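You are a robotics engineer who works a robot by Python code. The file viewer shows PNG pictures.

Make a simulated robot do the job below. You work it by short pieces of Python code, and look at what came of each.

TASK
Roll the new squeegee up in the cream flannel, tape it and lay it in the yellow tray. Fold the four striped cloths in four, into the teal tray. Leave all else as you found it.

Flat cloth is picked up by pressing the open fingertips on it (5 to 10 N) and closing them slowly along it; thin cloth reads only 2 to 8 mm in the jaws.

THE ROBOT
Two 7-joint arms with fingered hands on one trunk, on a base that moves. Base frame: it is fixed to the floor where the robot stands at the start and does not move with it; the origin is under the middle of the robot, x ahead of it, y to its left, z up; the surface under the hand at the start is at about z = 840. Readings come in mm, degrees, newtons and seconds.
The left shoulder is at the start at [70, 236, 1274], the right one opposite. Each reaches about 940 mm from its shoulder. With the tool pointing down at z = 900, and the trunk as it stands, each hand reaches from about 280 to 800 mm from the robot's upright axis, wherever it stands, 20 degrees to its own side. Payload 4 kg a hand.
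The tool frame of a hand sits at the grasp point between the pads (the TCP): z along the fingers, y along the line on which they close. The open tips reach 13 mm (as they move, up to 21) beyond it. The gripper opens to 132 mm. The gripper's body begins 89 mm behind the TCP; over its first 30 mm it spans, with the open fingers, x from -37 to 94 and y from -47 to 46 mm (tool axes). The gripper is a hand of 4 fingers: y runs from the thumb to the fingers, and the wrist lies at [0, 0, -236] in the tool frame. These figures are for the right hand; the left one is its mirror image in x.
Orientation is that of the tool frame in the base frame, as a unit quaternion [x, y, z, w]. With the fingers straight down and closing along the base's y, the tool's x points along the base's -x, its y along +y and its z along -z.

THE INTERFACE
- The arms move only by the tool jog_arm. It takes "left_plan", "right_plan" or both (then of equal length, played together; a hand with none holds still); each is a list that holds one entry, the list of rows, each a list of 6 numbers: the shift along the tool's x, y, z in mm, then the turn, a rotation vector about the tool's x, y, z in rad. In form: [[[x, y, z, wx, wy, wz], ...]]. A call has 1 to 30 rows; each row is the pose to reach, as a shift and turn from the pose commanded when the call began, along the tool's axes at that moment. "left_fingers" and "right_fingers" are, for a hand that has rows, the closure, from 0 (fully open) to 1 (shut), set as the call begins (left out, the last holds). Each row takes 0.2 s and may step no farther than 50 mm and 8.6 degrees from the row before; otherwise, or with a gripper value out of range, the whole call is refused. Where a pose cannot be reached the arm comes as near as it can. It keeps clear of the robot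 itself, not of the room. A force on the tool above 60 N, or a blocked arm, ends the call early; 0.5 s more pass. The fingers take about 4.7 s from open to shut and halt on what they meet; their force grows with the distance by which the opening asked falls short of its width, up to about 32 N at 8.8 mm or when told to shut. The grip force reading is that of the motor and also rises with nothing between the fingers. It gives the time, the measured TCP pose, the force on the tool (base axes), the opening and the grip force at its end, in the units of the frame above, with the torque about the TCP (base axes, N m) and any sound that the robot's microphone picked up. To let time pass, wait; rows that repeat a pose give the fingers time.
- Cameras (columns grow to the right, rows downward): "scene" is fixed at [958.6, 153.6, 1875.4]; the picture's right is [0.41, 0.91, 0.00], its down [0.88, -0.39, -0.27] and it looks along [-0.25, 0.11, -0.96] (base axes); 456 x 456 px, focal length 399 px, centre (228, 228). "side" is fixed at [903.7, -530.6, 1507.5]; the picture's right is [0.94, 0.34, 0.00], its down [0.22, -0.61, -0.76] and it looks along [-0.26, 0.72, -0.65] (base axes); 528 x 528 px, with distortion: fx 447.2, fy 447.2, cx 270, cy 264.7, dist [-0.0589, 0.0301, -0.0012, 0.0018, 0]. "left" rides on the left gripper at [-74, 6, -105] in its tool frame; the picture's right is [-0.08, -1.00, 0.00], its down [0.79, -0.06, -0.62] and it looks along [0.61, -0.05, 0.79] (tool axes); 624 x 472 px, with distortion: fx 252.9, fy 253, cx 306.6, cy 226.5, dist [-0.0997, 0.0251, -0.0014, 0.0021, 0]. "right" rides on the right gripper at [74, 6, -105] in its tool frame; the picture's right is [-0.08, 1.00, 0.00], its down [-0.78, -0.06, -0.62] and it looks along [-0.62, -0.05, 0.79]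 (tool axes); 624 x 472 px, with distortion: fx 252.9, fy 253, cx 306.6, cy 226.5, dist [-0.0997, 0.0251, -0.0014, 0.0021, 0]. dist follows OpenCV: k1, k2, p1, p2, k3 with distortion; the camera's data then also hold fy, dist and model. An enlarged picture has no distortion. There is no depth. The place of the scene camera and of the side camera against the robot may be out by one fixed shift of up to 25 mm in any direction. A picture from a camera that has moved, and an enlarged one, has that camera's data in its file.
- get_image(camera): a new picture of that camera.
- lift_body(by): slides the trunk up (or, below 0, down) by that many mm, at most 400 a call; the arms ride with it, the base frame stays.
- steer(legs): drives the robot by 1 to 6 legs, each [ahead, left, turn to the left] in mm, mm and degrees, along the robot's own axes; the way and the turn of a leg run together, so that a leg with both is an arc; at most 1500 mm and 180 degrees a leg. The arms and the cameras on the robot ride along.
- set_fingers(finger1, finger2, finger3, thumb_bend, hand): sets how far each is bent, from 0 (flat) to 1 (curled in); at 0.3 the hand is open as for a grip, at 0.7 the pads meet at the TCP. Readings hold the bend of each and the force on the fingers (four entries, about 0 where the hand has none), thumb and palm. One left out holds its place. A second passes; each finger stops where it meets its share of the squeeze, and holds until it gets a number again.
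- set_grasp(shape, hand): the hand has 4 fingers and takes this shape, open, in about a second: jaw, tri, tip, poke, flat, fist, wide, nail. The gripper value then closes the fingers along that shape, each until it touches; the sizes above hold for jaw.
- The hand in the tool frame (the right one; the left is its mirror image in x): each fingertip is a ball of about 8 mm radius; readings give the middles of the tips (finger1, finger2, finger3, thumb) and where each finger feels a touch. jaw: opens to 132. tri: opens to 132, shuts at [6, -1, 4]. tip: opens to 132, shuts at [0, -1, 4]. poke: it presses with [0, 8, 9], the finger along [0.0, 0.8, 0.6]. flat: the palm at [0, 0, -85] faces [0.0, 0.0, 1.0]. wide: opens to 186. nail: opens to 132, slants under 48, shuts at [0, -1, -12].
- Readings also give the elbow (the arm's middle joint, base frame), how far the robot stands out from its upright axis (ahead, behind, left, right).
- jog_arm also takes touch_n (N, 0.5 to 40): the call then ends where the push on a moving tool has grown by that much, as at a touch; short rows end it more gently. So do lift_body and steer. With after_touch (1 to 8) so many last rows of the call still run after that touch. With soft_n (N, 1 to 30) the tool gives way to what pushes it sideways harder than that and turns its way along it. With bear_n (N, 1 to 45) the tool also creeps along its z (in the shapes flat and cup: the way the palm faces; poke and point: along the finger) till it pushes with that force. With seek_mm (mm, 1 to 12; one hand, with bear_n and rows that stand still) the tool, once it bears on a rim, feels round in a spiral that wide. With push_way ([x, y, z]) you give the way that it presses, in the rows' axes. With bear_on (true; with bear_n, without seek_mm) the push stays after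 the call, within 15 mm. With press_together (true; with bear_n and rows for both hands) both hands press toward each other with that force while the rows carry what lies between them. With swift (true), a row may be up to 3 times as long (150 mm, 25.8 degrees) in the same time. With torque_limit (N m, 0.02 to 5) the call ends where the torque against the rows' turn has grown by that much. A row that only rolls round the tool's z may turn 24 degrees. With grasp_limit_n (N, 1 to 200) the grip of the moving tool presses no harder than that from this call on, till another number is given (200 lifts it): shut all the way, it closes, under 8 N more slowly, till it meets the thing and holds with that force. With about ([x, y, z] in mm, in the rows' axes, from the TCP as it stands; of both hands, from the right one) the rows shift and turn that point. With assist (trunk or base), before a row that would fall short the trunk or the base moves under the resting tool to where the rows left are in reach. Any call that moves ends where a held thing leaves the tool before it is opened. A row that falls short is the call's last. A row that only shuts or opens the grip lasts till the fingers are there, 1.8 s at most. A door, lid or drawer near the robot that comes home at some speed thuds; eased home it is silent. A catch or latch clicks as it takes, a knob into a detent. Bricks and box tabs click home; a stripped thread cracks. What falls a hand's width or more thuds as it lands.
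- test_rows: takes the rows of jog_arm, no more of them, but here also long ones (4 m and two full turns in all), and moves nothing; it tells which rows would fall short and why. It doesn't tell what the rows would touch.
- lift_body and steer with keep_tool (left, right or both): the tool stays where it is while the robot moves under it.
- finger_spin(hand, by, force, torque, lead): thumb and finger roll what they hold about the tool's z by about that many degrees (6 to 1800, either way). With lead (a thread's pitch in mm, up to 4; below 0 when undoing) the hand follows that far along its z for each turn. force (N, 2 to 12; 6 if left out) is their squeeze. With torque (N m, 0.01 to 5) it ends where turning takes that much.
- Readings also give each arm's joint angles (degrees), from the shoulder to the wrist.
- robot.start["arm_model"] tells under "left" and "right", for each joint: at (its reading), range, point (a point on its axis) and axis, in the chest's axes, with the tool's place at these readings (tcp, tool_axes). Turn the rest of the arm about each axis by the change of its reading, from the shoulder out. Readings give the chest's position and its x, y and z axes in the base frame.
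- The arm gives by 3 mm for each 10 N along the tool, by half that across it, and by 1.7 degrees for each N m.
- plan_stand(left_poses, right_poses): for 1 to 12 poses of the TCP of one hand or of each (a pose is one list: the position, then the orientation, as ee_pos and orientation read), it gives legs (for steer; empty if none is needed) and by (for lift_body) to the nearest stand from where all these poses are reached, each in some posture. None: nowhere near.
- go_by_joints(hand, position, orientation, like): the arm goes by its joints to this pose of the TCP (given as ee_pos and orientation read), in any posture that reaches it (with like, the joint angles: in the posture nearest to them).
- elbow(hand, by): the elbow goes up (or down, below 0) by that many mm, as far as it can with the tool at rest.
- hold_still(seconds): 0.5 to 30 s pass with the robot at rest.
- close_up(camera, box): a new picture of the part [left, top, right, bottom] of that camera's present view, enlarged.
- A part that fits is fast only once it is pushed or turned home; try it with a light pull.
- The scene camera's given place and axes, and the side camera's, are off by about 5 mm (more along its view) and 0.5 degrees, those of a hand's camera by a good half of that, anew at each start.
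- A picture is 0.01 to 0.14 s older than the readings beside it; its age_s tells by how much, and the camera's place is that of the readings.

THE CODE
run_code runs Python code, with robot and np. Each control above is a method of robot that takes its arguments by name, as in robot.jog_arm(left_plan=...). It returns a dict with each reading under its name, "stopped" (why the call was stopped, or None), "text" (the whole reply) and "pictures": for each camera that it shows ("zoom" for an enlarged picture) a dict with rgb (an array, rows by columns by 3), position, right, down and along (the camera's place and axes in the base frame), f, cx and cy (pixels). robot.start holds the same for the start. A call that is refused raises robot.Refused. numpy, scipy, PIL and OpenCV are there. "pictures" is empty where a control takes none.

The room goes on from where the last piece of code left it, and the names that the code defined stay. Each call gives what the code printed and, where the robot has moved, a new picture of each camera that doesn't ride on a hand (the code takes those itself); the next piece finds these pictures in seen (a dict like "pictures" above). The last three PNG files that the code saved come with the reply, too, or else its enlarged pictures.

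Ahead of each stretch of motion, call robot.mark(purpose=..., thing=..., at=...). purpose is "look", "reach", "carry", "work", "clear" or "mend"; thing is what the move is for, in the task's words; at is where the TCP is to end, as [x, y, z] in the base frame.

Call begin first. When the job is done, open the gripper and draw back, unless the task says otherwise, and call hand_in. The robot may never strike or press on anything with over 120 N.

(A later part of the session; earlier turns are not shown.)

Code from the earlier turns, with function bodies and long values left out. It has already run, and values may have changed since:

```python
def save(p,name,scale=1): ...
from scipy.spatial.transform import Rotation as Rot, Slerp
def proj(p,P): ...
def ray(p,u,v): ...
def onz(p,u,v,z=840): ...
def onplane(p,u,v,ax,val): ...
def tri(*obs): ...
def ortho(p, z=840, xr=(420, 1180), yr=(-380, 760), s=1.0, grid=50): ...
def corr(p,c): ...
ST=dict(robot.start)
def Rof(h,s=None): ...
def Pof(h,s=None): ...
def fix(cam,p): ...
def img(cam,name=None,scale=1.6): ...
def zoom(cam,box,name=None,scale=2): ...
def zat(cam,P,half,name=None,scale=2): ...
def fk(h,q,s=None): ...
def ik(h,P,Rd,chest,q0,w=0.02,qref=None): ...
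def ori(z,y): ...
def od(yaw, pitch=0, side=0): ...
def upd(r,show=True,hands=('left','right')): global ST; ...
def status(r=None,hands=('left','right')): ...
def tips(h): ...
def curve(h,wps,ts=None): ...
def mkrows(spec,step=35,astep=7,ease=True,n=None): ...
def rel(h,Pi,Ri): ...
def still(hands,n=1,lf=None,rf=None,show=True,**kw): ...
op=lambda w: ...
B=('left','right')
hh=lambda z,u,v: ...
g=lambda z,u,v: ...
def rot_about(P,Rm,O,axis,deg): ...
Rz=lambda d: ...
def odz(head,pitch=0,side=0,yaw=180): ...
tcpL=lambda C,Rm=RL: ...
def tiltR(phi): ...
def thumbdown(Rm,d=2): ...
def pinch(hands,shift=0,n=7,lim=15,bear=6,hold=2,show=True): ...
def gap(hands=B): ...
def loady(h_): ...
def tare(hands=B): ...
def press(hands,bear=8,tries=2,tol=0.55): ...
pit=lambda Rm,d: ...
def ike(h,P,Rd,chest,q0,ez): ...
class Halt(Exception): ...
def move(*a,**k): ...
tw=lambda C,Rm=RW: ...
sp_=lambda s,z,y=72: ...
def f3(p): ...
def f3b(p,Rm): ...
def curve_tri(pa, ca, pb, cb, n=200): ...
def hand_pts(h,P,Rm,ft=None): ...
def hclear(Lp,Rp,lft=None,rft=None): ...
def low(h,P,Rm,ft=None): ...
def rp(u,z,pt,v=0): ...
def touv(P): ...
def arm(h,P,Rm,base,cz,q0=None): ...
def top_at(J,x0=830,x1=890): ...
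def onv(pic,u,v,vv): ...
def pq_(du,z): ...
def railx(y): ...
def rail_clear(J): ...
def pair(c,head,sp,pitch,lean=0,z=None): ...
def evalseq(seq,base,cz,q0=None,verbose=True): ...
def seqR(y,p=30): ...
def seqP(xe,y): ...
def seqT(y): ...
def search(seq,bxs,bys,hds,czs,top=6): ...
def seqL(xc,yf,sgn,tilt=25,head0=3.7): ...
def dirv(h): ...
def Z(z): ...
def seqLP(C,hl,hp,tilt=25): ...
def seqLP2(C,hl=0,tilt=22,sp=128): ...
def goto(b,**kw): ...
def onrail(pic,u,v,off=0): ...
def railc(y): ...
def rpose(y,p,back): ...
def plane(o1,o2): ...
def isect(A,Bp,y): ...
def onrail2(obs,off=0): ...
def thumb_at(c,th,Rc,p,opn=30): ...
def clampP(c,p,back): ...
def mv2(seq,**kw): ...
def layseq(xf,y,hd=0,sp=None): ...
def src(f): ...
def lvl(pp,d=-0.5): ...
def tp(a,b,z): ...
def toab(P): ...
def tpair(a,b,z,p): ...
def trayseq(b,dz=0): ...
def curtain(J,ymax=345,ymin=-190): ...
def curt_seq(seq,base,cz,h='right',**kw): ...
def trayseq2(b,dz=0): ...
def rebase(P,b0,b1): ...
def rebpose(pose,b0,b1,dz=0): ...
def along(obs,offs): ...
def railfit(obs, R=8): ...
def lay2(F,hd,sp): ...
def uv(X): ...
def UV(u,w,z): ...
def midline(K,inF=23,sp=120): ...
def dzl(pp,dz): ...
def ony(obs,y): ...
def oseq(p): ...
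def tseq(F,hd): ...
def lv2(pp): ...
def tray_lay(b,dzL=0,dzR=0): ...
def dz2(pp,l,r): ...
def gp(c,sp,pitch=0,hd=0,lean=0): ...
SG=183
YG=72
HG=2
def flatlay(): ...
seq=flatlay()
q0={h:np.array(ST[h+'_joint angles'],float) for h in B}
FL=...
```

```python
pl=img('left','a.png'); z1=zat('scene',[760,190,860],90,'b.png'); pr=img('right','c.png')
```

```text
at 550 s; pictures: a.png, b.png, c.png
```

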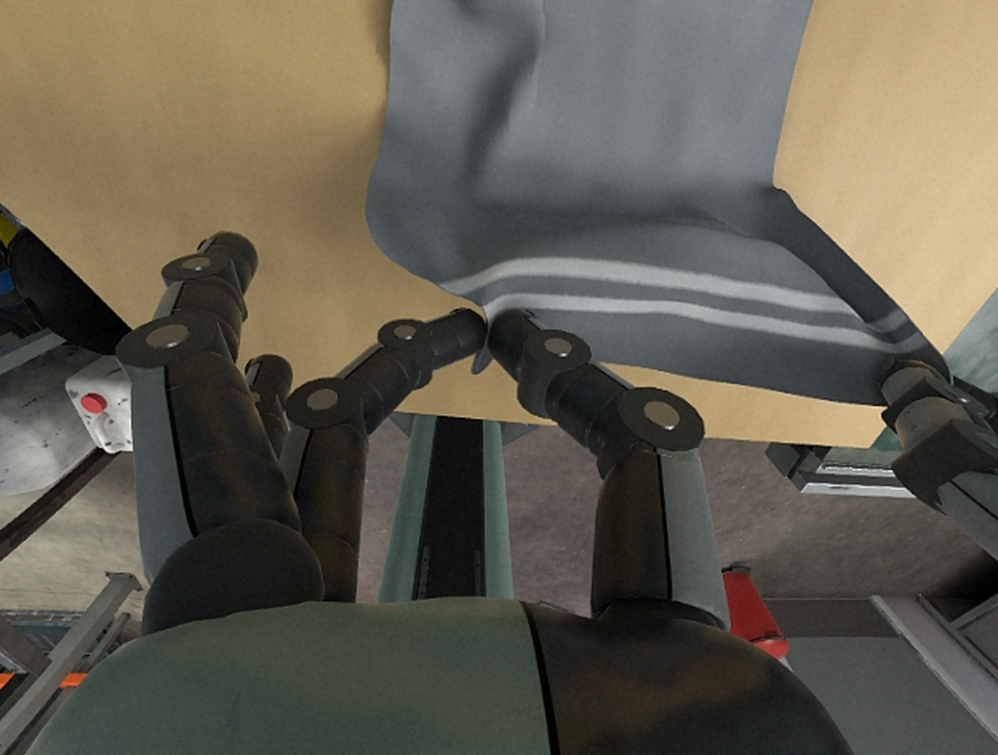

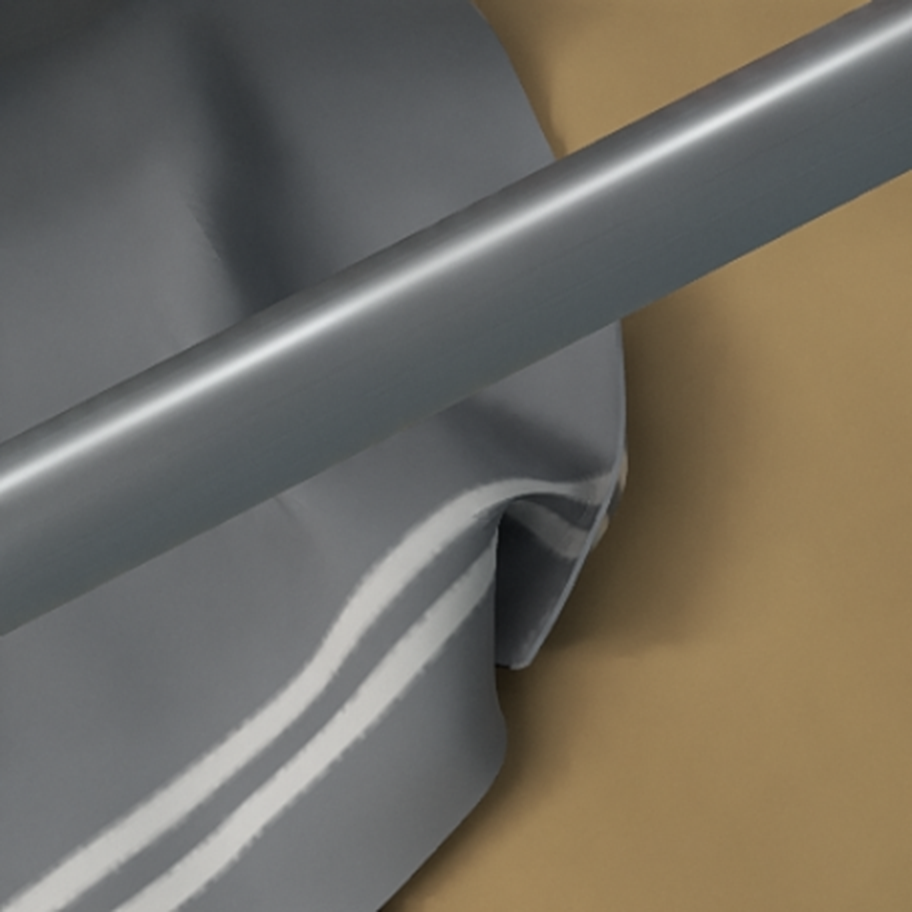

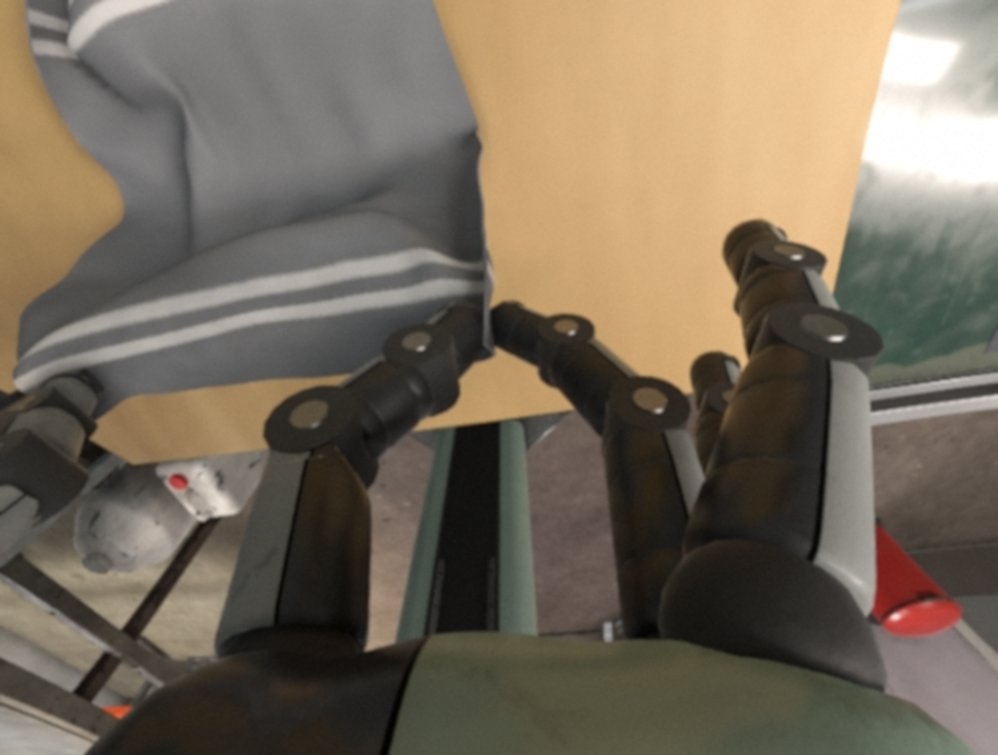

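```python
zs=zat('scene',[740,90,880],220)
for nm,(u,v) in dict(farR=(437,753),farL=(697,503),edgeR=(240,475)).items(): print(nm,onz(hh(zs,u,v),843) if False else None)
rest=[gp([568,68,950],SG,5,HG),gp([528,64,918],SG,1,HG+1),gp([527,46,892],SG,0,HG+2),gp([536,28,872],SG-2,0,HG+3)]
q0={h:np.array(ST[h+'_joint angles'],float) for h in B}
print(evalseq(rest,ST['robot x, y, heading'],ST['chest position'][2],q0))
```

```text
farR None
farL None
edgeR None
0  l [114, 14, -120, 113, -60, 8, -77] e0/0 rail 271 el [492, 405, 1395] r [114, 29, -122, 118, -62, 5, -92] e0/0 rail 284 el [465, -268, 1384] arms 183
1  l [110, 13, -121, 116, -59, 6, -73] e0/0 rail 266 el [501, 400, 1373] r [111, 29, -124, 121, -61, 3, -91] e0/0 rail 311 el [471, -270, 1365] arms 183
2  l [106, 10, -121, 112, -58, 5, -72] e0/0 rail 262 el [509, 379, 1352] r [108, 31, -127, 119, -59, 1, -96] e0/0 rail 316 el [470, -280, 1350] arms 183
3  l [103, 6, -122, 107, -57, 5, -71] e0/0 rail 261 el [514, 358, 1336] r [106, 32, -129, 116, -57, 0, -101] e0/0 rail 317 el [469, -288, 1338] arms 181
18.1
at 550 s; pictures: 915_zoom.png
```

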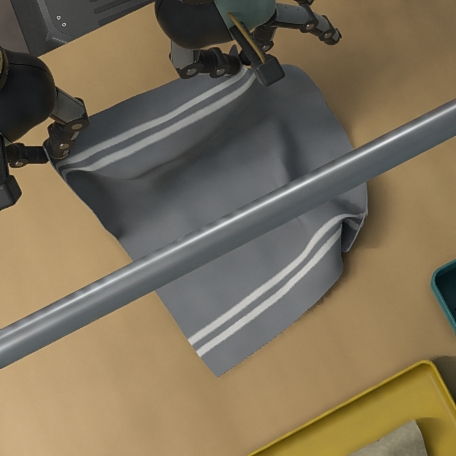

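```python
for nm,(u,v) in dict(farR=(437,753),farL=(697,503),edgeR=(240,475),farM=(600,625)).items(): print(nm,onz(*hh(zs,u,v),843).round())
sc=img('scene')
for uv_ in [(17,246),(137,190),(229,147)]: print(onz(sc,*uv_,840).round())
```

```text
farR [858.  26. 843.]
farL [800. 186. 843.]
edgeR [695. -13. 843.]
farM [835. 120. 843.]
[ 495. -258.  840.]
[477.  94. 840.]
[462. 384. 840.]
at 550 s; pictures: none, as the robot has not moved
```

```python
rest=[gp([570,72,950],SG,5,HG+1),gp([530,68,918],SG,1,HG+3),gp([530,52,892],SG,0,HG+4),gp([539,34,874],SG-2,0,HG+5)]
r=mv2(rest,step=22,test=True); print(r['text'] if isinstance(r,dict) else r)
```

```text
rows 11 every row is in reach
left fingertips at the last pose, as now bent (base frame): [[535.0, 206.0, 871.0], [527.0, 130.0, 869.0], [490.0, 195.0, 870.0], [531.0, 114.0, 871.0]]
right fingertips at the last pose, as now bent (base frame): [[576.0, -132.0, 871.0], [550.0, -63.0, 868.0], [530.0, -135.0, 871.0], [550.0, -48.0, 870.0]]
every row is in reach
left fingertips at the last pose, as now bent (base frame): [[535.0, 206.0, 871.0], [527.0, 130.0, 869.0], [490.0, 195.0, 870.0], [531.0, 114.0, 871.0]]
right fingertips at the last pose, as now bent (base frame): [[576.0, -132.0, 871.0], [550.0, -63.0, 868.0], [530.0, -135.0, 871.0], [550.0, -48.0, 870.0]]
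at 550 s; pictures: scene, side
```

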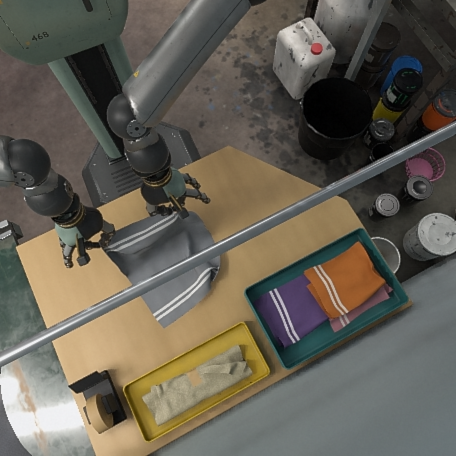

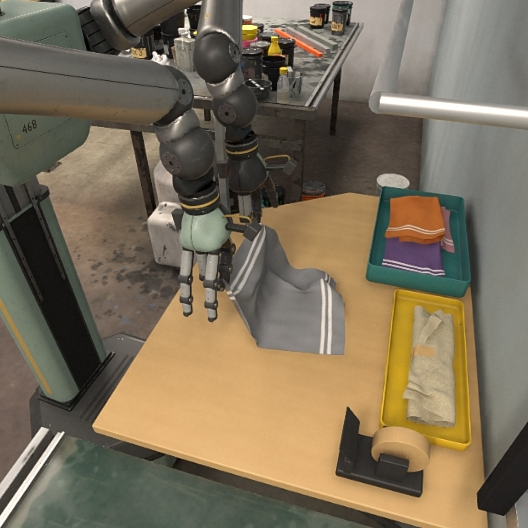

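```python
robot.mark(purpose='work',thing='grey striped cloth',at=[528,124,874])
mv2(rest,step=22)
z1=zat('scene',[680,80,850],230,'a.png'); z2=zat('side',[680,80,860],220,'b.png'); pl=img('left','c.png')
```

```text
t 552.2 stopped: None | ["left joints allow a turn about the tool's z of: [110.0, -250.0]", "right joints allow a turn about the tool's z of: [280.0, -70.0]"]
  L [528.6, 124.7, 873.3] z [0.0, 0.0, -1.0] y [-0.2, 0.98, 0.0] F [-0.1, 0.1, 0.3] w 0.9 g 15.0 ff [0.0, 0.0, 0.1, 0.0, 0.1, 0.1] q [104, 8, -122, 109, -58, 4, -69] el [513.9, 365.2, 1338.0]
  R [549.7, -56.6, 874.4] z [-0.01, -0.0, -1.0] y [0.03, -1.0, 0.0] F [-0.4, 0.5, 0.3] w 0.0 g 14.9 ff [0.1, 0.1, 0.0, 0.0, 0.1, 0.0] q [107, 31, -128, 116, -58, 1, -101] el [472.9, -282.9, 1340.1]
at 552 s; pictures: scene, side, a.png, b.png, c.png
```

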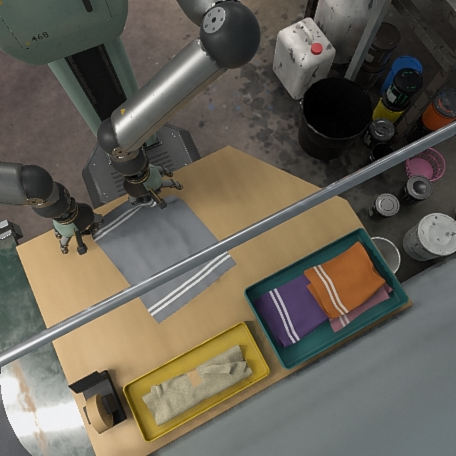

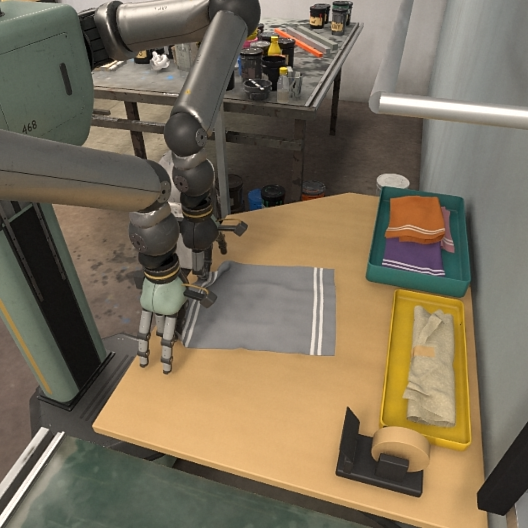

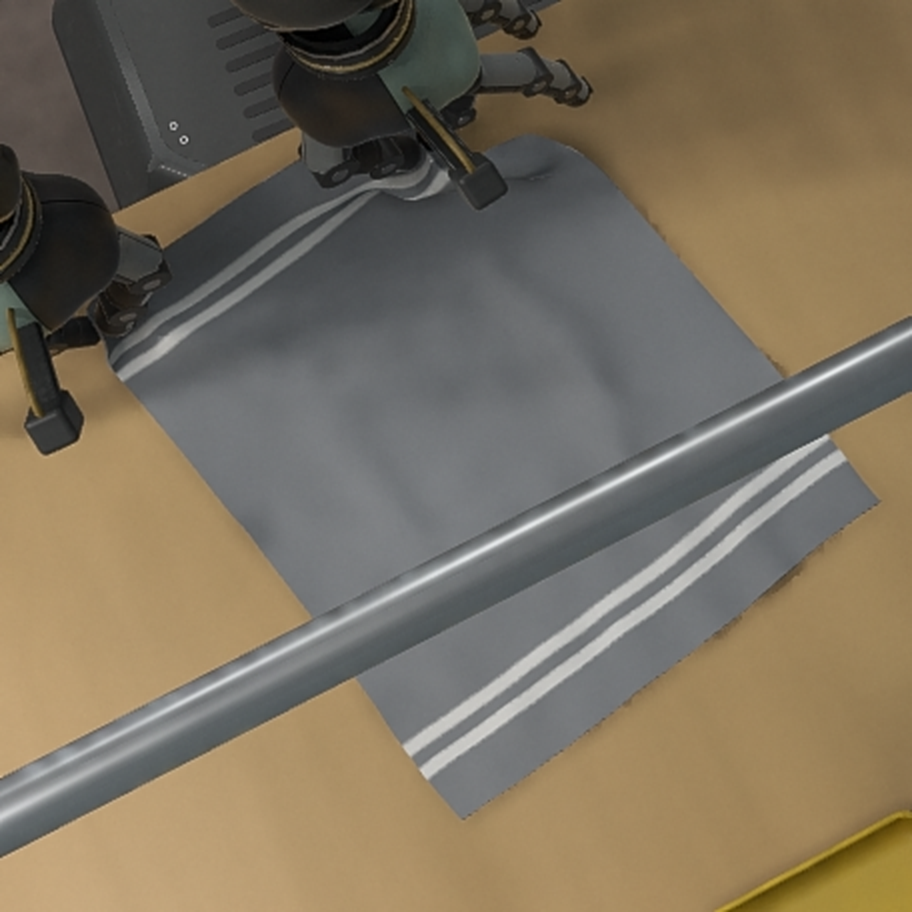

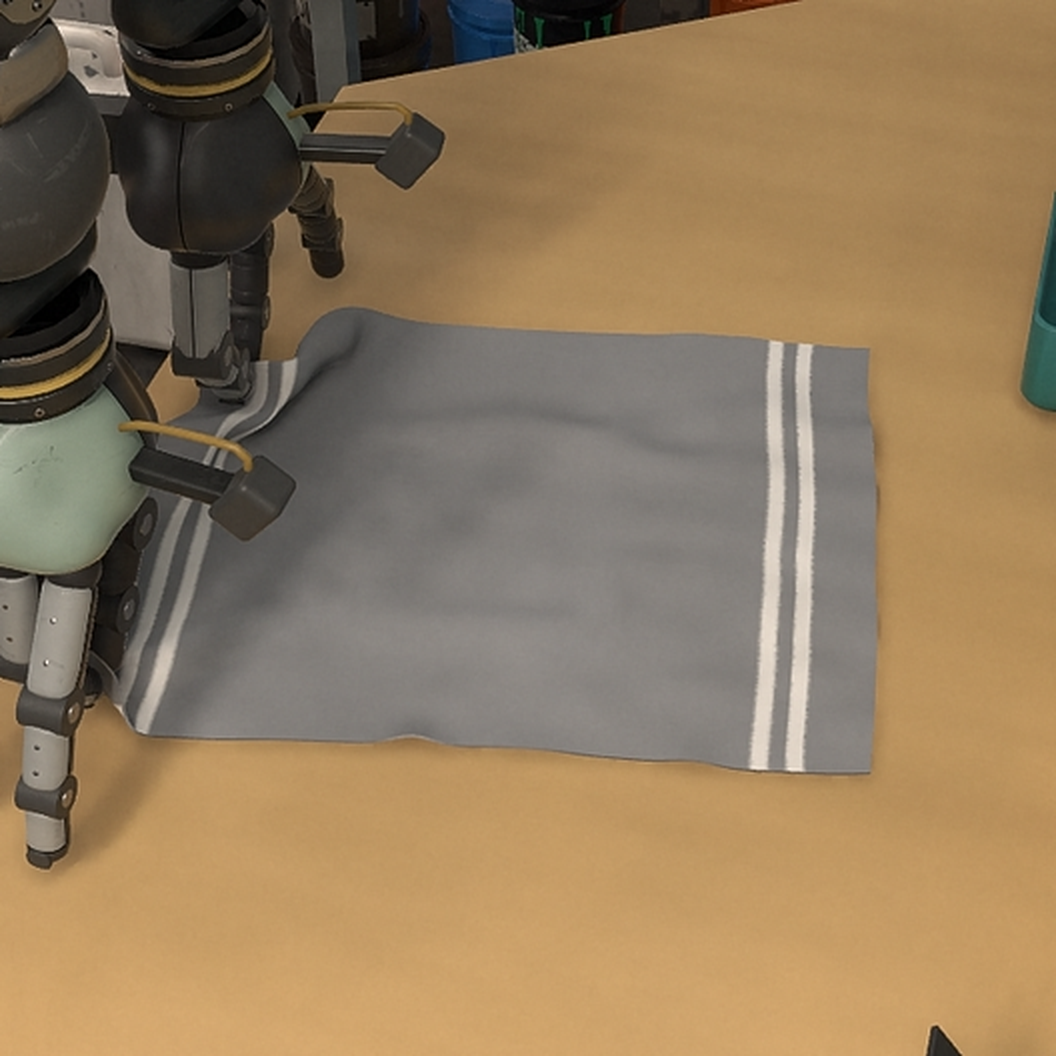

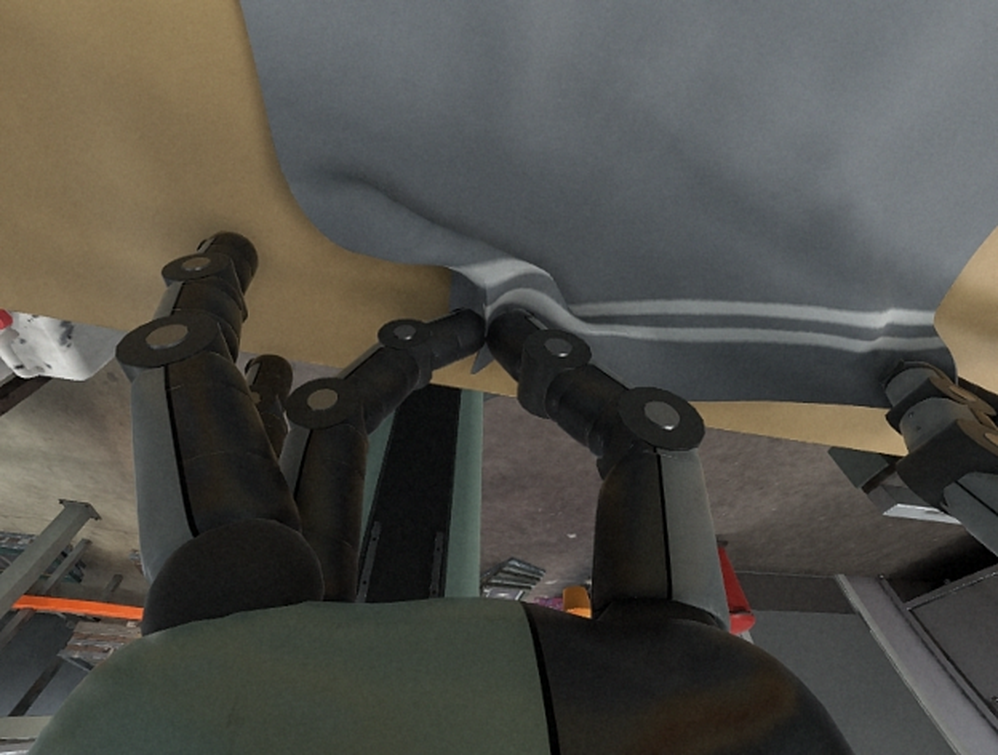

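```python
robot.mark(purpose='clear',thing='grey striped cloth',at=[545,130,925])
c=np.array([539,34,0.])
mv2([gp(c+[0,0,872],SG+2,0,HG+5)],n=5,hold=1,lf=op(36),rf=op(36))
mv2([gp(c+[2,0,895],SG+4,0,HG+5),gp(c+[14,2,930],SG+10,0,HG+5)],step=20)
z1=zat('scene',[680,80,850],230,'a.png'); z2=zat('side',[680,80,860],220,'b.png'); pl=img('left','c.png')
```

```text
t 553.7 stopped: None | ["left joints allow a turn about the tool's z of: [110.0, -250.0]", "right joints allow a turn about the tool's z of: [280.0, -70.0]"]
  L [528.3, 125.7, 872.3] z [0.0, 0.0, -1.0] y [-0.21, 0.98, 0.0] F [-0.3, -0.2, 0.6] w 36.5 g 0.1 ff [0.0, 0.0, 0.1, 0.0, 0.1, 0.1] q [104, 8, -122, 109, -58, 3, -69] el [514.1, 366.1, 1337.1]
  R [550.7, -57.5, 872.1] z [0.0, 0.0, -1.0] y [0.04, -1.0, -0.0] F [-0.2, 0.4, 0.1] w 35.5 g 0.1 ff [0.0, 0.1, 0.0, 0.0, 0.1, 0.1] q [105, 33, -126, 116, -60, -1, -103] el [471.0, -290.1, 1329.8]
t 555.2 stopped: None | ["left joints allow a turn about the tool's z of: [110.0, -250.0]", "right joints allow a turn about the tool's z of: [280.0, -70.0]"]
  L [541.0, 131.8, 930.1] z [-0.01, -0.0, -1.0] y [-0.21, 0.98, 0.0] F [-0.3, -0.2, 0.2] w 36.7 g 0.0 ff [0.2, 0.1, 0.0, 0.1, 0.1, 0.1] q [110, 11, -118, 111, -61, 10, -70] el [503.1, 385.2, 1373.9]
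  R [564.2, -59.6, 930.2] z [0.01, 0.0, -1.0] y [0.04, -1.0, -0.0] F [-0.1, 0.3, 0.3] w 35.5 g 0.1 ff [0.0, 0.0, 0.0, 0.0, 0.0, 0.0] q [111, 34, -122, 117, -64, 6, -103] el [457.9, -298.0, 1363.0]
at 555 s; pictures: scene, side, a.png, b.png, c.png
```

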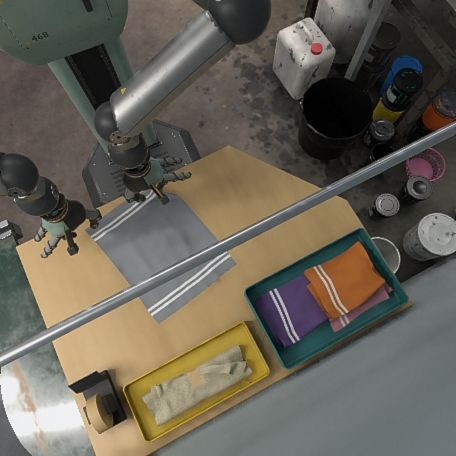

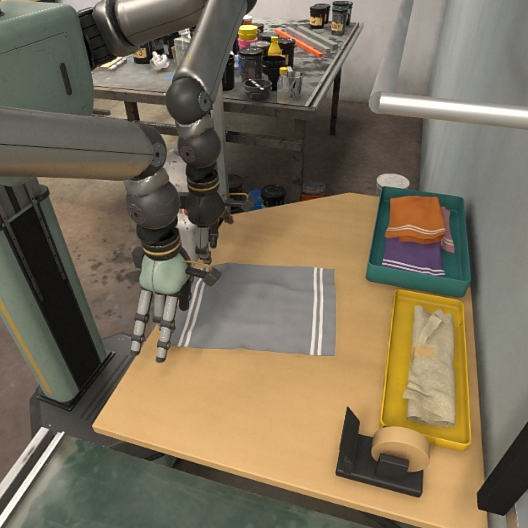

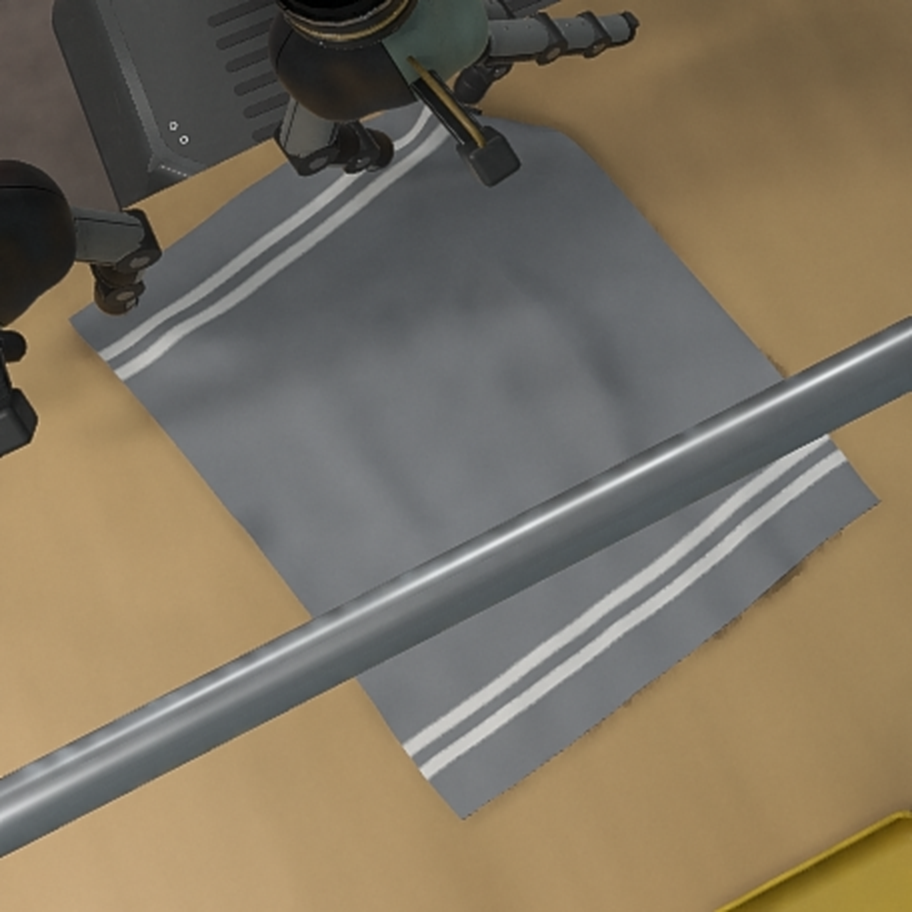

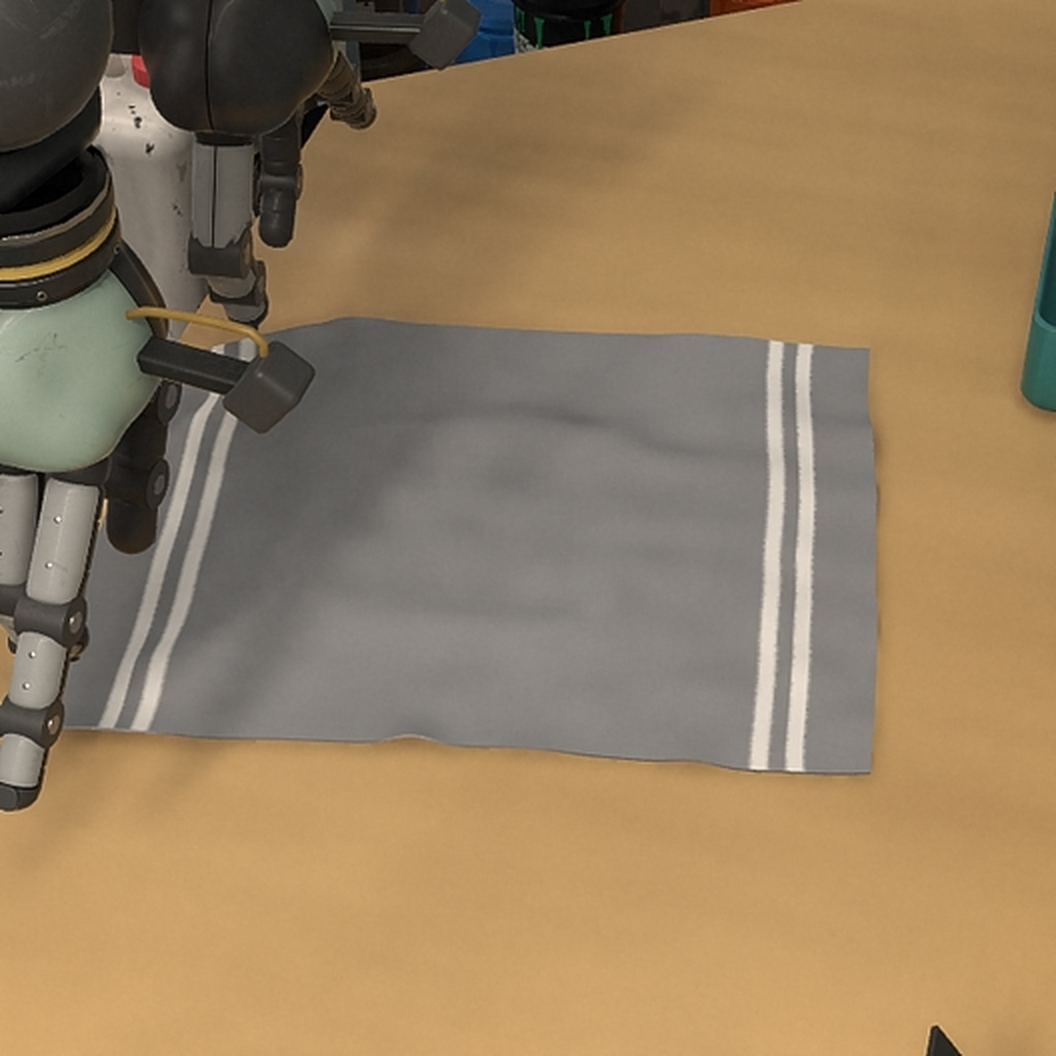

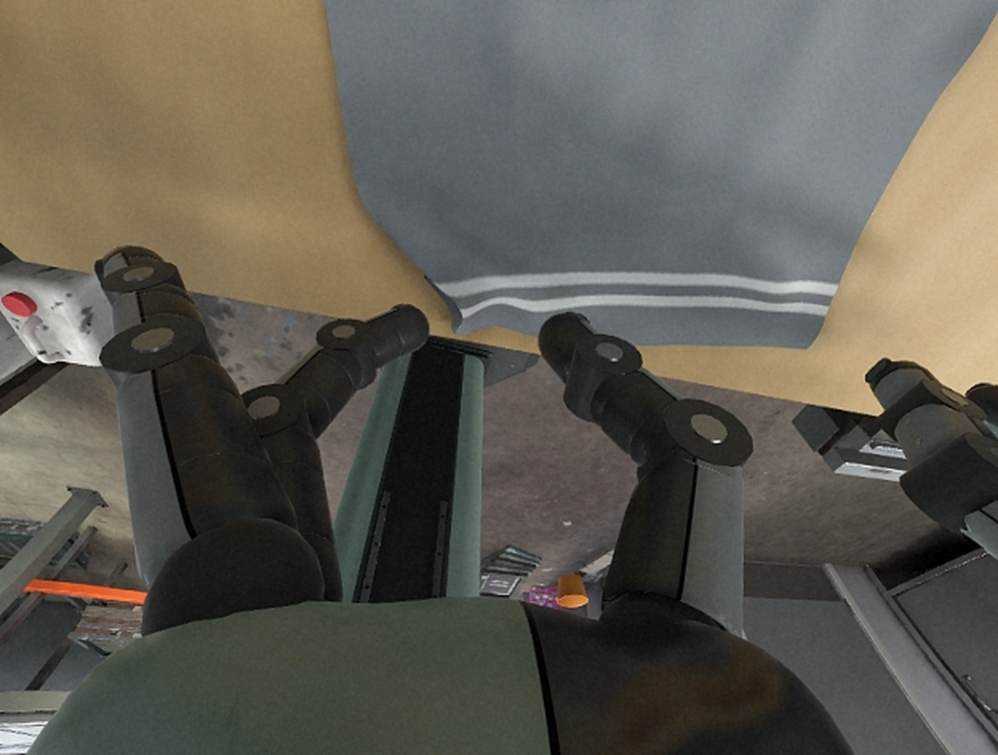

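```python
zc=841
pts=dict(farR=((465,819),(871,773)),farL=((880,502),(869,348)),nearR=((70,318),None),sR_far=((404,746),(752,768)),sL_far=((828,437),(769,341)),sR_near=((122,379),(152,731)))
G={}
for k,(a,b) in pts.items():
    A=onz(*hh(z1,*a),zc); G[k]=A
    print(k,A.round(1), (onz(*hh(z2,*b),zc).round(1) if b else ''))
print('nearR left cam',onz(*g(pl,811,348),zc).round(1),'ear start',onz(*g(pl,360,197),zc).round(1),onz(*hh(z1,565,135),zc).round(1))
print('left edge',onz(*hh(z1,690,272),zc).round(1),'right edge',onz(*hh(z1,265,553),zc).round(1))
e=G['farR']-G['nearR']; print('len',np.linalg.norm(e),np.degrees(np.arctan2(e[1],e[0]))); w=G['farL']-G['farR']; print('wid',np.linalg.norm(w),np.degrees(np.arctan2(w[1],w[0]))-90)
print('near stripe inner edge, left cam',[onz(*g(pl,u,v),zc).round(1).tolist() for u,v in ((837,286),(700,273),(600,272),(500,274))])
print('far stripe inner edge',[onz(*hh(z1,u,v),zc).round(1).tolist() for u,v in ((404,746),(520,657),(620,590),(720,512))])
print('near stripe inner edge',[onz(*hh(z1,u,v),zc).round(1).tolist() for u,v in ((124,379),(215,311),(310,236),(440,145))])
```

```text
farR [842.1  17.8 841. ] [842.1  18.2 841. ]
farL [783.8 262.3 841. ] [782.9 263.1 841. ]
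nearR [527.6 -75.1 841. ] 
sR_far [798.2   3.5 841. ] [798.3   5.1 841. ]
sL_far [743.  252.2 841. ] [737.  252.2 841. ]
sR_near [569.  -61.3 841. ] [571.3 -56.5 841. ]
nearR left cam [529.9 -85.2 841. ] ear start [541.4 195.2 841. ] [539.3 192.9 841. ]
left edge [635.  223.1 841. ] right edge [682.3 -25.6 841. ]
len 328.01541971868267 16.46049768464603
wid 251.32395507734262 13.430799037622364
near stripe inner edge, left cam [[570.4, -66.8, 841.0], [552.7, 16.3, 841.0], [537.1, 68.9, 841.0], [521.0, 119.4, 841.0]]
far stripe inner edge [[798.2, 3.5, 841.0], [781.5, 70.4, 841.0], [771.2, 127.5, 841.0], [755.7, 187.7, 841.0]]
near stripe inner edge [[569.4, -60.4, 841.0], [554.5, -6.3, 841.0], [536.6, 52.0, 841.0], [517.6, 131.3, 841.0]]
at 555 s; pictures: none, as the robot has not moved
```

```python
C1=np.array([652.5,95.5,0]); H1=14.5; SP1=204
base=ST['robot x, y, heading']; cz=ST['chest position'][2]
q0={h:np.array(ST[h+'_joint angles'],float) for h in B}
s1=[pair(C1+Z(900),H1,SP1,0),pair(C1+Z(860),H1,SP1,0),pair(C1+[20,0,1020],H1-8,SP1,14)]
print(evalseq(s1,base,cz,q0))
for F_ in ((580,80),(600,80),(620,80),(580,120),(600,120),(600,40),(580,40)):
    print(F_,[ (hd,evalseq(s1+tseq(F_,hd),base,cz,q0,verbose=False)) for hd in (-6,-10,-14,-20)])
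```

```text
0  l [99, 19, -114, 94, -69, 7, -1] e0/0 rail 229 el [508, 433, 1311] r [97, 19, -113, 83, -71, 10, -41] e0/0 rail 202 el [505, -212, 1301] arms 195
1  l [95, 18, -116, 91, -66, 4, -2] e0/0 rail 251 el [511, 426, 1287] r [93, 18, -115, 80, -67, 7, -42] e0/0 rail 229 el [508, -206, 1277] arms 197
2  l [112, 21, -110, 103, -74, 4, -2] e0/0 rail 210 el [485, 445, 1387] r [108, 28, -106, 100, -74, 2, -25] e0/0 rail 198 el [476, -261, 1363] arms 203
9.9
(580, 80) [(-6, np.float64(4.4)), (-10, np.float64(5.5)), (-14, np.float64(6.6)), (-20, np.float64(6.7))]
(600, 80) [(-6, np.float64(3.4)), (-10, np.float64(5.2)), (-14, np.float64(7.0)), (-20, np.float64(7.9))]
(620, 80) [(-6, np.float64(2.0)), (-10, np.float64(2.0)), (-14, np.float64(2.0)), (-20, np.float64(4.1))]
(580, 120) [(-6, np.float64(6.0)), (-10, np.float64(7.1)), (-14, np.float64(8.1)), (-20, np.float64(5.4))]
(600, 120) [(-6, np.float64(2.0)), (-10, np.float64(2.0)), (-14, np.float64(4.0)), (-20, np.float64(6.7))]
(600, 40) [(-6, np.float64(3.4)), (-10, np.float64(4.5)), (-14, np.float64(5.8)), (-20, np.float64(7.7))]
(580, 40) [(-6, np.float64(3.0)), (-10, np.float64(4.1)), (-14, np.float64(5.2)), (-20, np.float64(7.1))]
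at 555 s; pictures: none, as the robot has not moved
```

```python
robot.mark(purpose='reach',thing='grey striped cloth',at=[627,194,860])
mid=((np.array([600,170,925.]),odz(-22,0)),(np.array([635,-32,925.]),odz(45,0)))
seq=[mid,lv2(pair(C1+Z(893),H1,SP1,0)),lv2(pair(C1+Z(867),H1,SP1,0))]
print(evalseq(seq,base,cz,q0))
mv2(seq,step=22,lf=op(36),rf=op(36))
z1=zat('side',[660,90,860],220,'a.png'); pl=img('left','b.png'); pr=img('right','c.png')
```

```text
0  l [105, 16, -116, 100, -66, 10, -29] e0/0 rail 241 el [505, 417, 1343] r [104, 27, -117, 98, -68, 10, -65] e0/0 rail 222 el [486, -254, 1336] arms 199
1  l [98, 19, -114, 93, -68, 7, -1] e0/0 rail 231 el [508, 431, 1307] r [97, 18, -114, 81, -70, 11, -42] e0/0 rail 204 el [507, -205, 1298] arms 194
2  l [96, 18, -115, 92, -66, 6, -2] e0/0 rail 246 el [511, 427, 1291] r [94, 18, -115, 79, -68, 10, -43] e0/0 rail 221 el [509, -201, 1283] arms 195
13.9
t 558.8 stopped: None | ["left joints allow a turn about the tool's z of: [180.0, -180.0]", "right joints allow a turn about the tool's z of: [220.0, -140.0]"]
  L [627.3, 194.4, 867.1] z [-0.01, -0.01, -1.0] y [-0.97, -0.25, 0.01] F [-0.2, 0.1, 0.5] w 36.7 g 0.1 ff [0.1, 0.0, 0.0, 0.0, 0.0, 0.1] q [97, 19, -116, 94, -66, 5, -1] el [510.0, 430.9, 1295.0]
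  R [678.5, -3.1, 865.9] z [-0.03, -0.01, -1.0] y [-0.97, -0.25, 0.03] F [-0.6, 0.5, 0.2] w 35.5 g 0.1 ff [0.0, 0.1, 0.0, 0.1, 0.0, 0.0] q [95, 18, -116, 80, -68, 10, -41] el [510.0, -202.8, 1286.0]
at 559 s; pictures: scene, side, a.png, b.png, c.png
```

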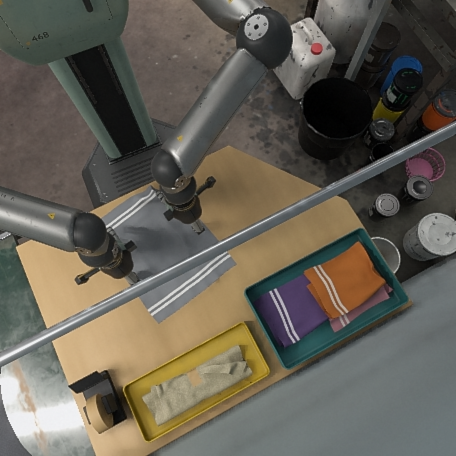

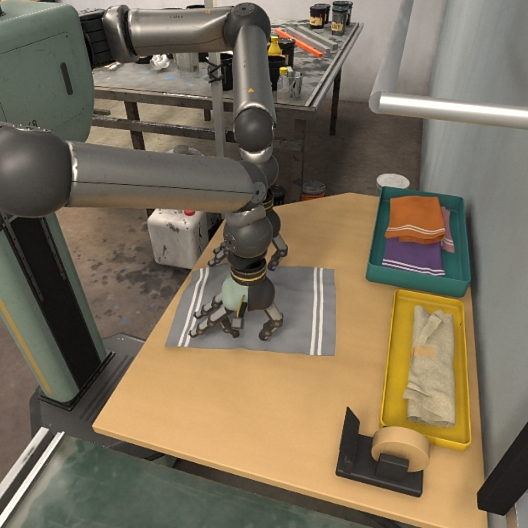

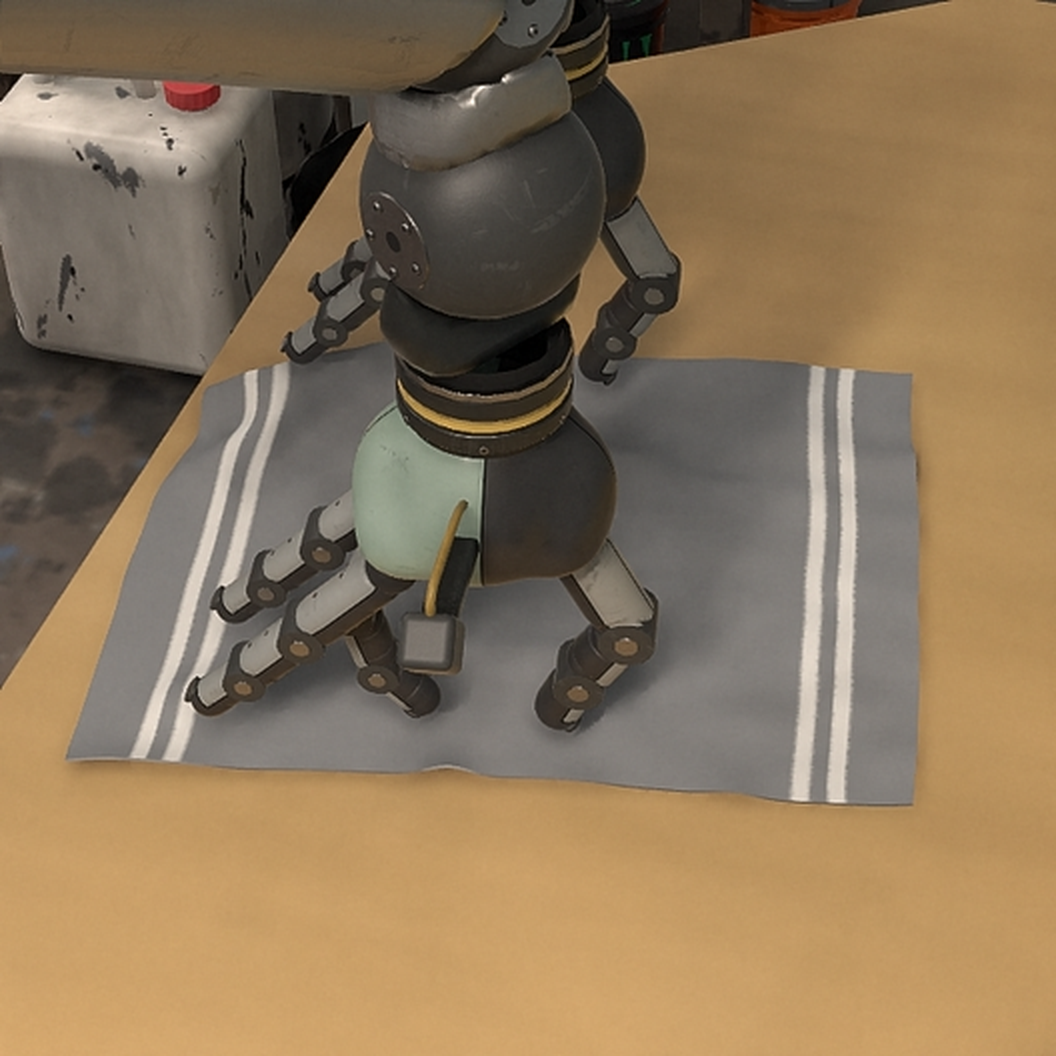

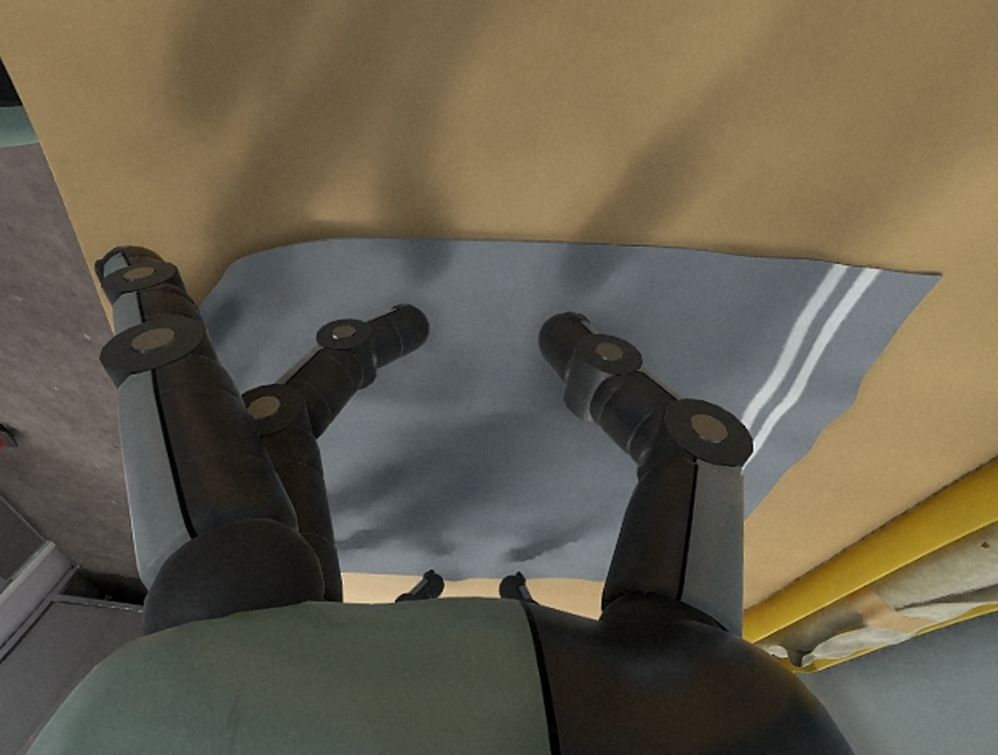

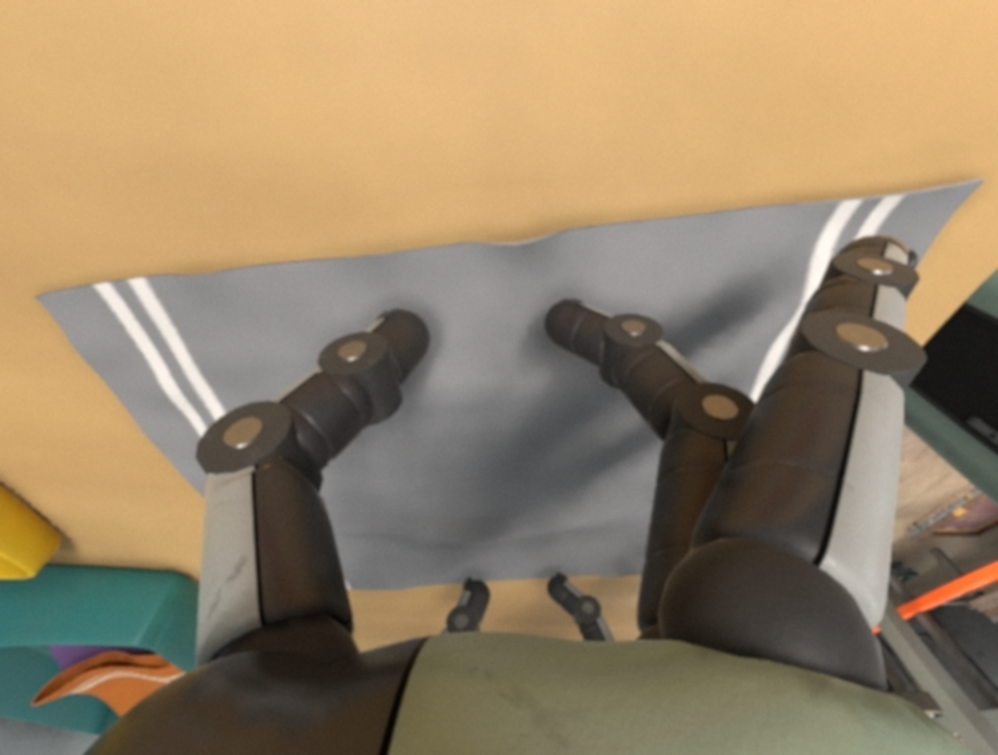

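```python
dd=dirv(H1); vv=dirv(H1+90)
def rel(P,h): q=P-Pof(h); return (round(q@dd,1),round(q@vv,1))
for zc_ in (842,844):
    print('z',zc_,'R: far corner',rel(onz(*g(pr,37,297),zc_),'right'),'near corner',rel(onz(*g(pr,982,181),zc_),'right'),'far stripe',rel(onz(*g(pr,143,278),zc_),'right'),'near stripe',rel(onz(*g(pr,843,200),zc_),'right'),'edge',rel(onz(*g(pr,470,243),zc_),'right'))
    print('   L: far corner',rel(onz(*g(pl,941,274),zc_),'left'),'far stripe',rel(onz(*g(pl,835,264),zc_),'left'),'edge',rel(onz(*g(pl,490,240),zc_),'left'))
print('side cam R', [rel(onz(*hh(z1,u,v),841),'right') for u,v in ((913,805),(67,758),(792,801),(182,762))])
print('side cam L', [rel(onz(*hh(z1,u,v),841),'left') for u,v in ((913,374),(204,387),(811,366),(288,365))])
```

```text
z 842 R: far corner (np.float64(165.4), np.float64(-22.3)) near corner (np.float64(-170.2), np.float64(-31.6)) far stripe (np.float64(119.5), np.float64(-24.6)) near stripe (np.float64(-123.4), np.float64(-28.9)) edge (np.float64(2.1), np.float64(-23.5))
   L: far corner (np.float64(169.9), np.float64(24.6)) far stripe (np.float64(124.8), np.float64(24.5)) edge (np.float64(-1.4), np.float64(21.9))
z 844 R: far corner (np.float64(162.7), np.float64(-23.1)) near corner (np.float64(-167.6), np.float64(-32.3)) far stripe (np.float64(117.5), np.float64(-25.4)) near stripe (np.float64(-121.6), np.float64(-29.6)) edge (np.float64(2.0), np.float64(-24.3))
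   L: far corner (np.float64(167.3), np.float64(25.3)) far stripe (np.float64(122.9), np.float64(25.2)) edge (np.float64(-1.5), np.float64(22.7))
side cam R [(np.float64(163.5), np.float64(-20.8)), (np.float64(-162.9), np.float64(-27.2)), (np.float64(117.7), np.float64(-23.0)), (np.float64(-118.0), np.float64(-25.1))]
side cam L [(np.float64(168.5), np.float64(27.0)), (np.float64(-158.8), np.float64(-11.3)), (np.float64(121.0), np.float64(28.5)), (np.float64(-123.0), np.float64(7.6))]
at 559 s; pictures: none, as the robot has not moved
```

```python
robot.mark(purpose='reach',thing='grey striped cloth',at=[627,194,857])
tare(B)
mv2([dz2(lv2(pair(C1+Z(859),H1,SP1,0)),0,0)],n=2,hold=1,show=False)
press(B,tol=0.75)
pinch(B,0,bear=8,hold=3)
pl=img('left','b.png'); pr=img('right','c.png')
```

```text
Traceback (most recent call last):
  File "code258", line 3, in <module>
    mv2([dz2(lv2(pair(C1+Z(859),H1,SP1,0)),0,0)],n=2,hold=1,show=False)
    ~~~^^^^^^^^^^^^^^^^^^^^^^^^^^^^^^^^^^^^^^^^^^^^^^^^^^^^^^^^^^^^^^^^
  File "code142", line 2, in mv2
    def mv2(seq,**kw): return move(L=[s[0] for s in seq],R=[s[1] for s in seq],**kw)
                              ~~~~^^^^^^^^^^^^^^^^^^^^^^^^^^^^^^^^^^^^^^^^^^^^^^^^^^
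  File "code61", line 6, in move
    r=_move(*a,**k)
  File "code11", line 57, in move
    a={h+'_plan':[rel(h,P[c],Rs[c])] for h,(P,Rs) in out.items()}
                  ~~~^^^^^^^^^^^^^^
TypeError: rel() takes 2 positional arguments but 3 were given
at 559 s; pictures: none, as the robot has not moved
```

```python
def rel(h,Pi,Ri):
    R0=Rof(h);P0=Pof(h)
    return np.hstack([(Pi-P0)@R0,(Rot.from_matrix(R0).inv()*Ri).as_rotvec()]).round(5).tolist()
robot.mark(purpose='reach',thing='grey striped cloth',at=[627,194,857])
tare(B)
mv2([lv2(pair(C1+Z(859),H1,SP1,0))],n=2,hold=1,show=False)
press(B,tol=0.75)
pinch(B,0,bear=8,hold=3)
pl=img('left','b.png'); pr=img('right','c.png')
```

```text
left Fz 10.5 load y -4 of 26 z 857.0 balls [866.2 851.4 869.2 853.6]
right Fz 8.6 load y -2 of 26 z 856.7 balls [869.9 851.8 870.8 853.3]
t 565.4 stopped: None | ["left joints allow a turn about the tool's z of: [180.0, -180.0]", "right joints allow a turn about the tool's z of: [220.0, -140.0]"]
  L [627.1, 194.1, 857.0] z [-0.0, 0.0, -1.0] y [-0.97, -0.25, 0.0] F [-1.4, 0.1, 9.2] w 2.3 g 15.0 ff [0.0, 0.0, 0.1, 0.0, 0.0, 0.0] q [95, 18, -116, 92, -65, 4, -2] el [511.0, 426.0, 1288.1]
  R [678.3, -3.1, 856.7] z [-0.02, -0.01, -1.0] y [-0.97, -0.25, 0.02] F [-0.2, 0.4, 6.3] w 1.5 g 14.9 ff [0.0, 0.1, 0.0, 0.0, 0.1, 0.0] q [94, 17, -116, 80, -67, 9, -42] el [511.1, -202.3, 1280.0]
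left gap 17.7 [[0.1, 7.2, 5.3], [0.0, -10.3, 2.5]] g 15.0
right gap 16.6 [[-0.9, 6.9, 4.6], [0.1, -9.6, 3.2]] g 14.9
at 565 s; pictures: scene, side, b.png, c.png
```

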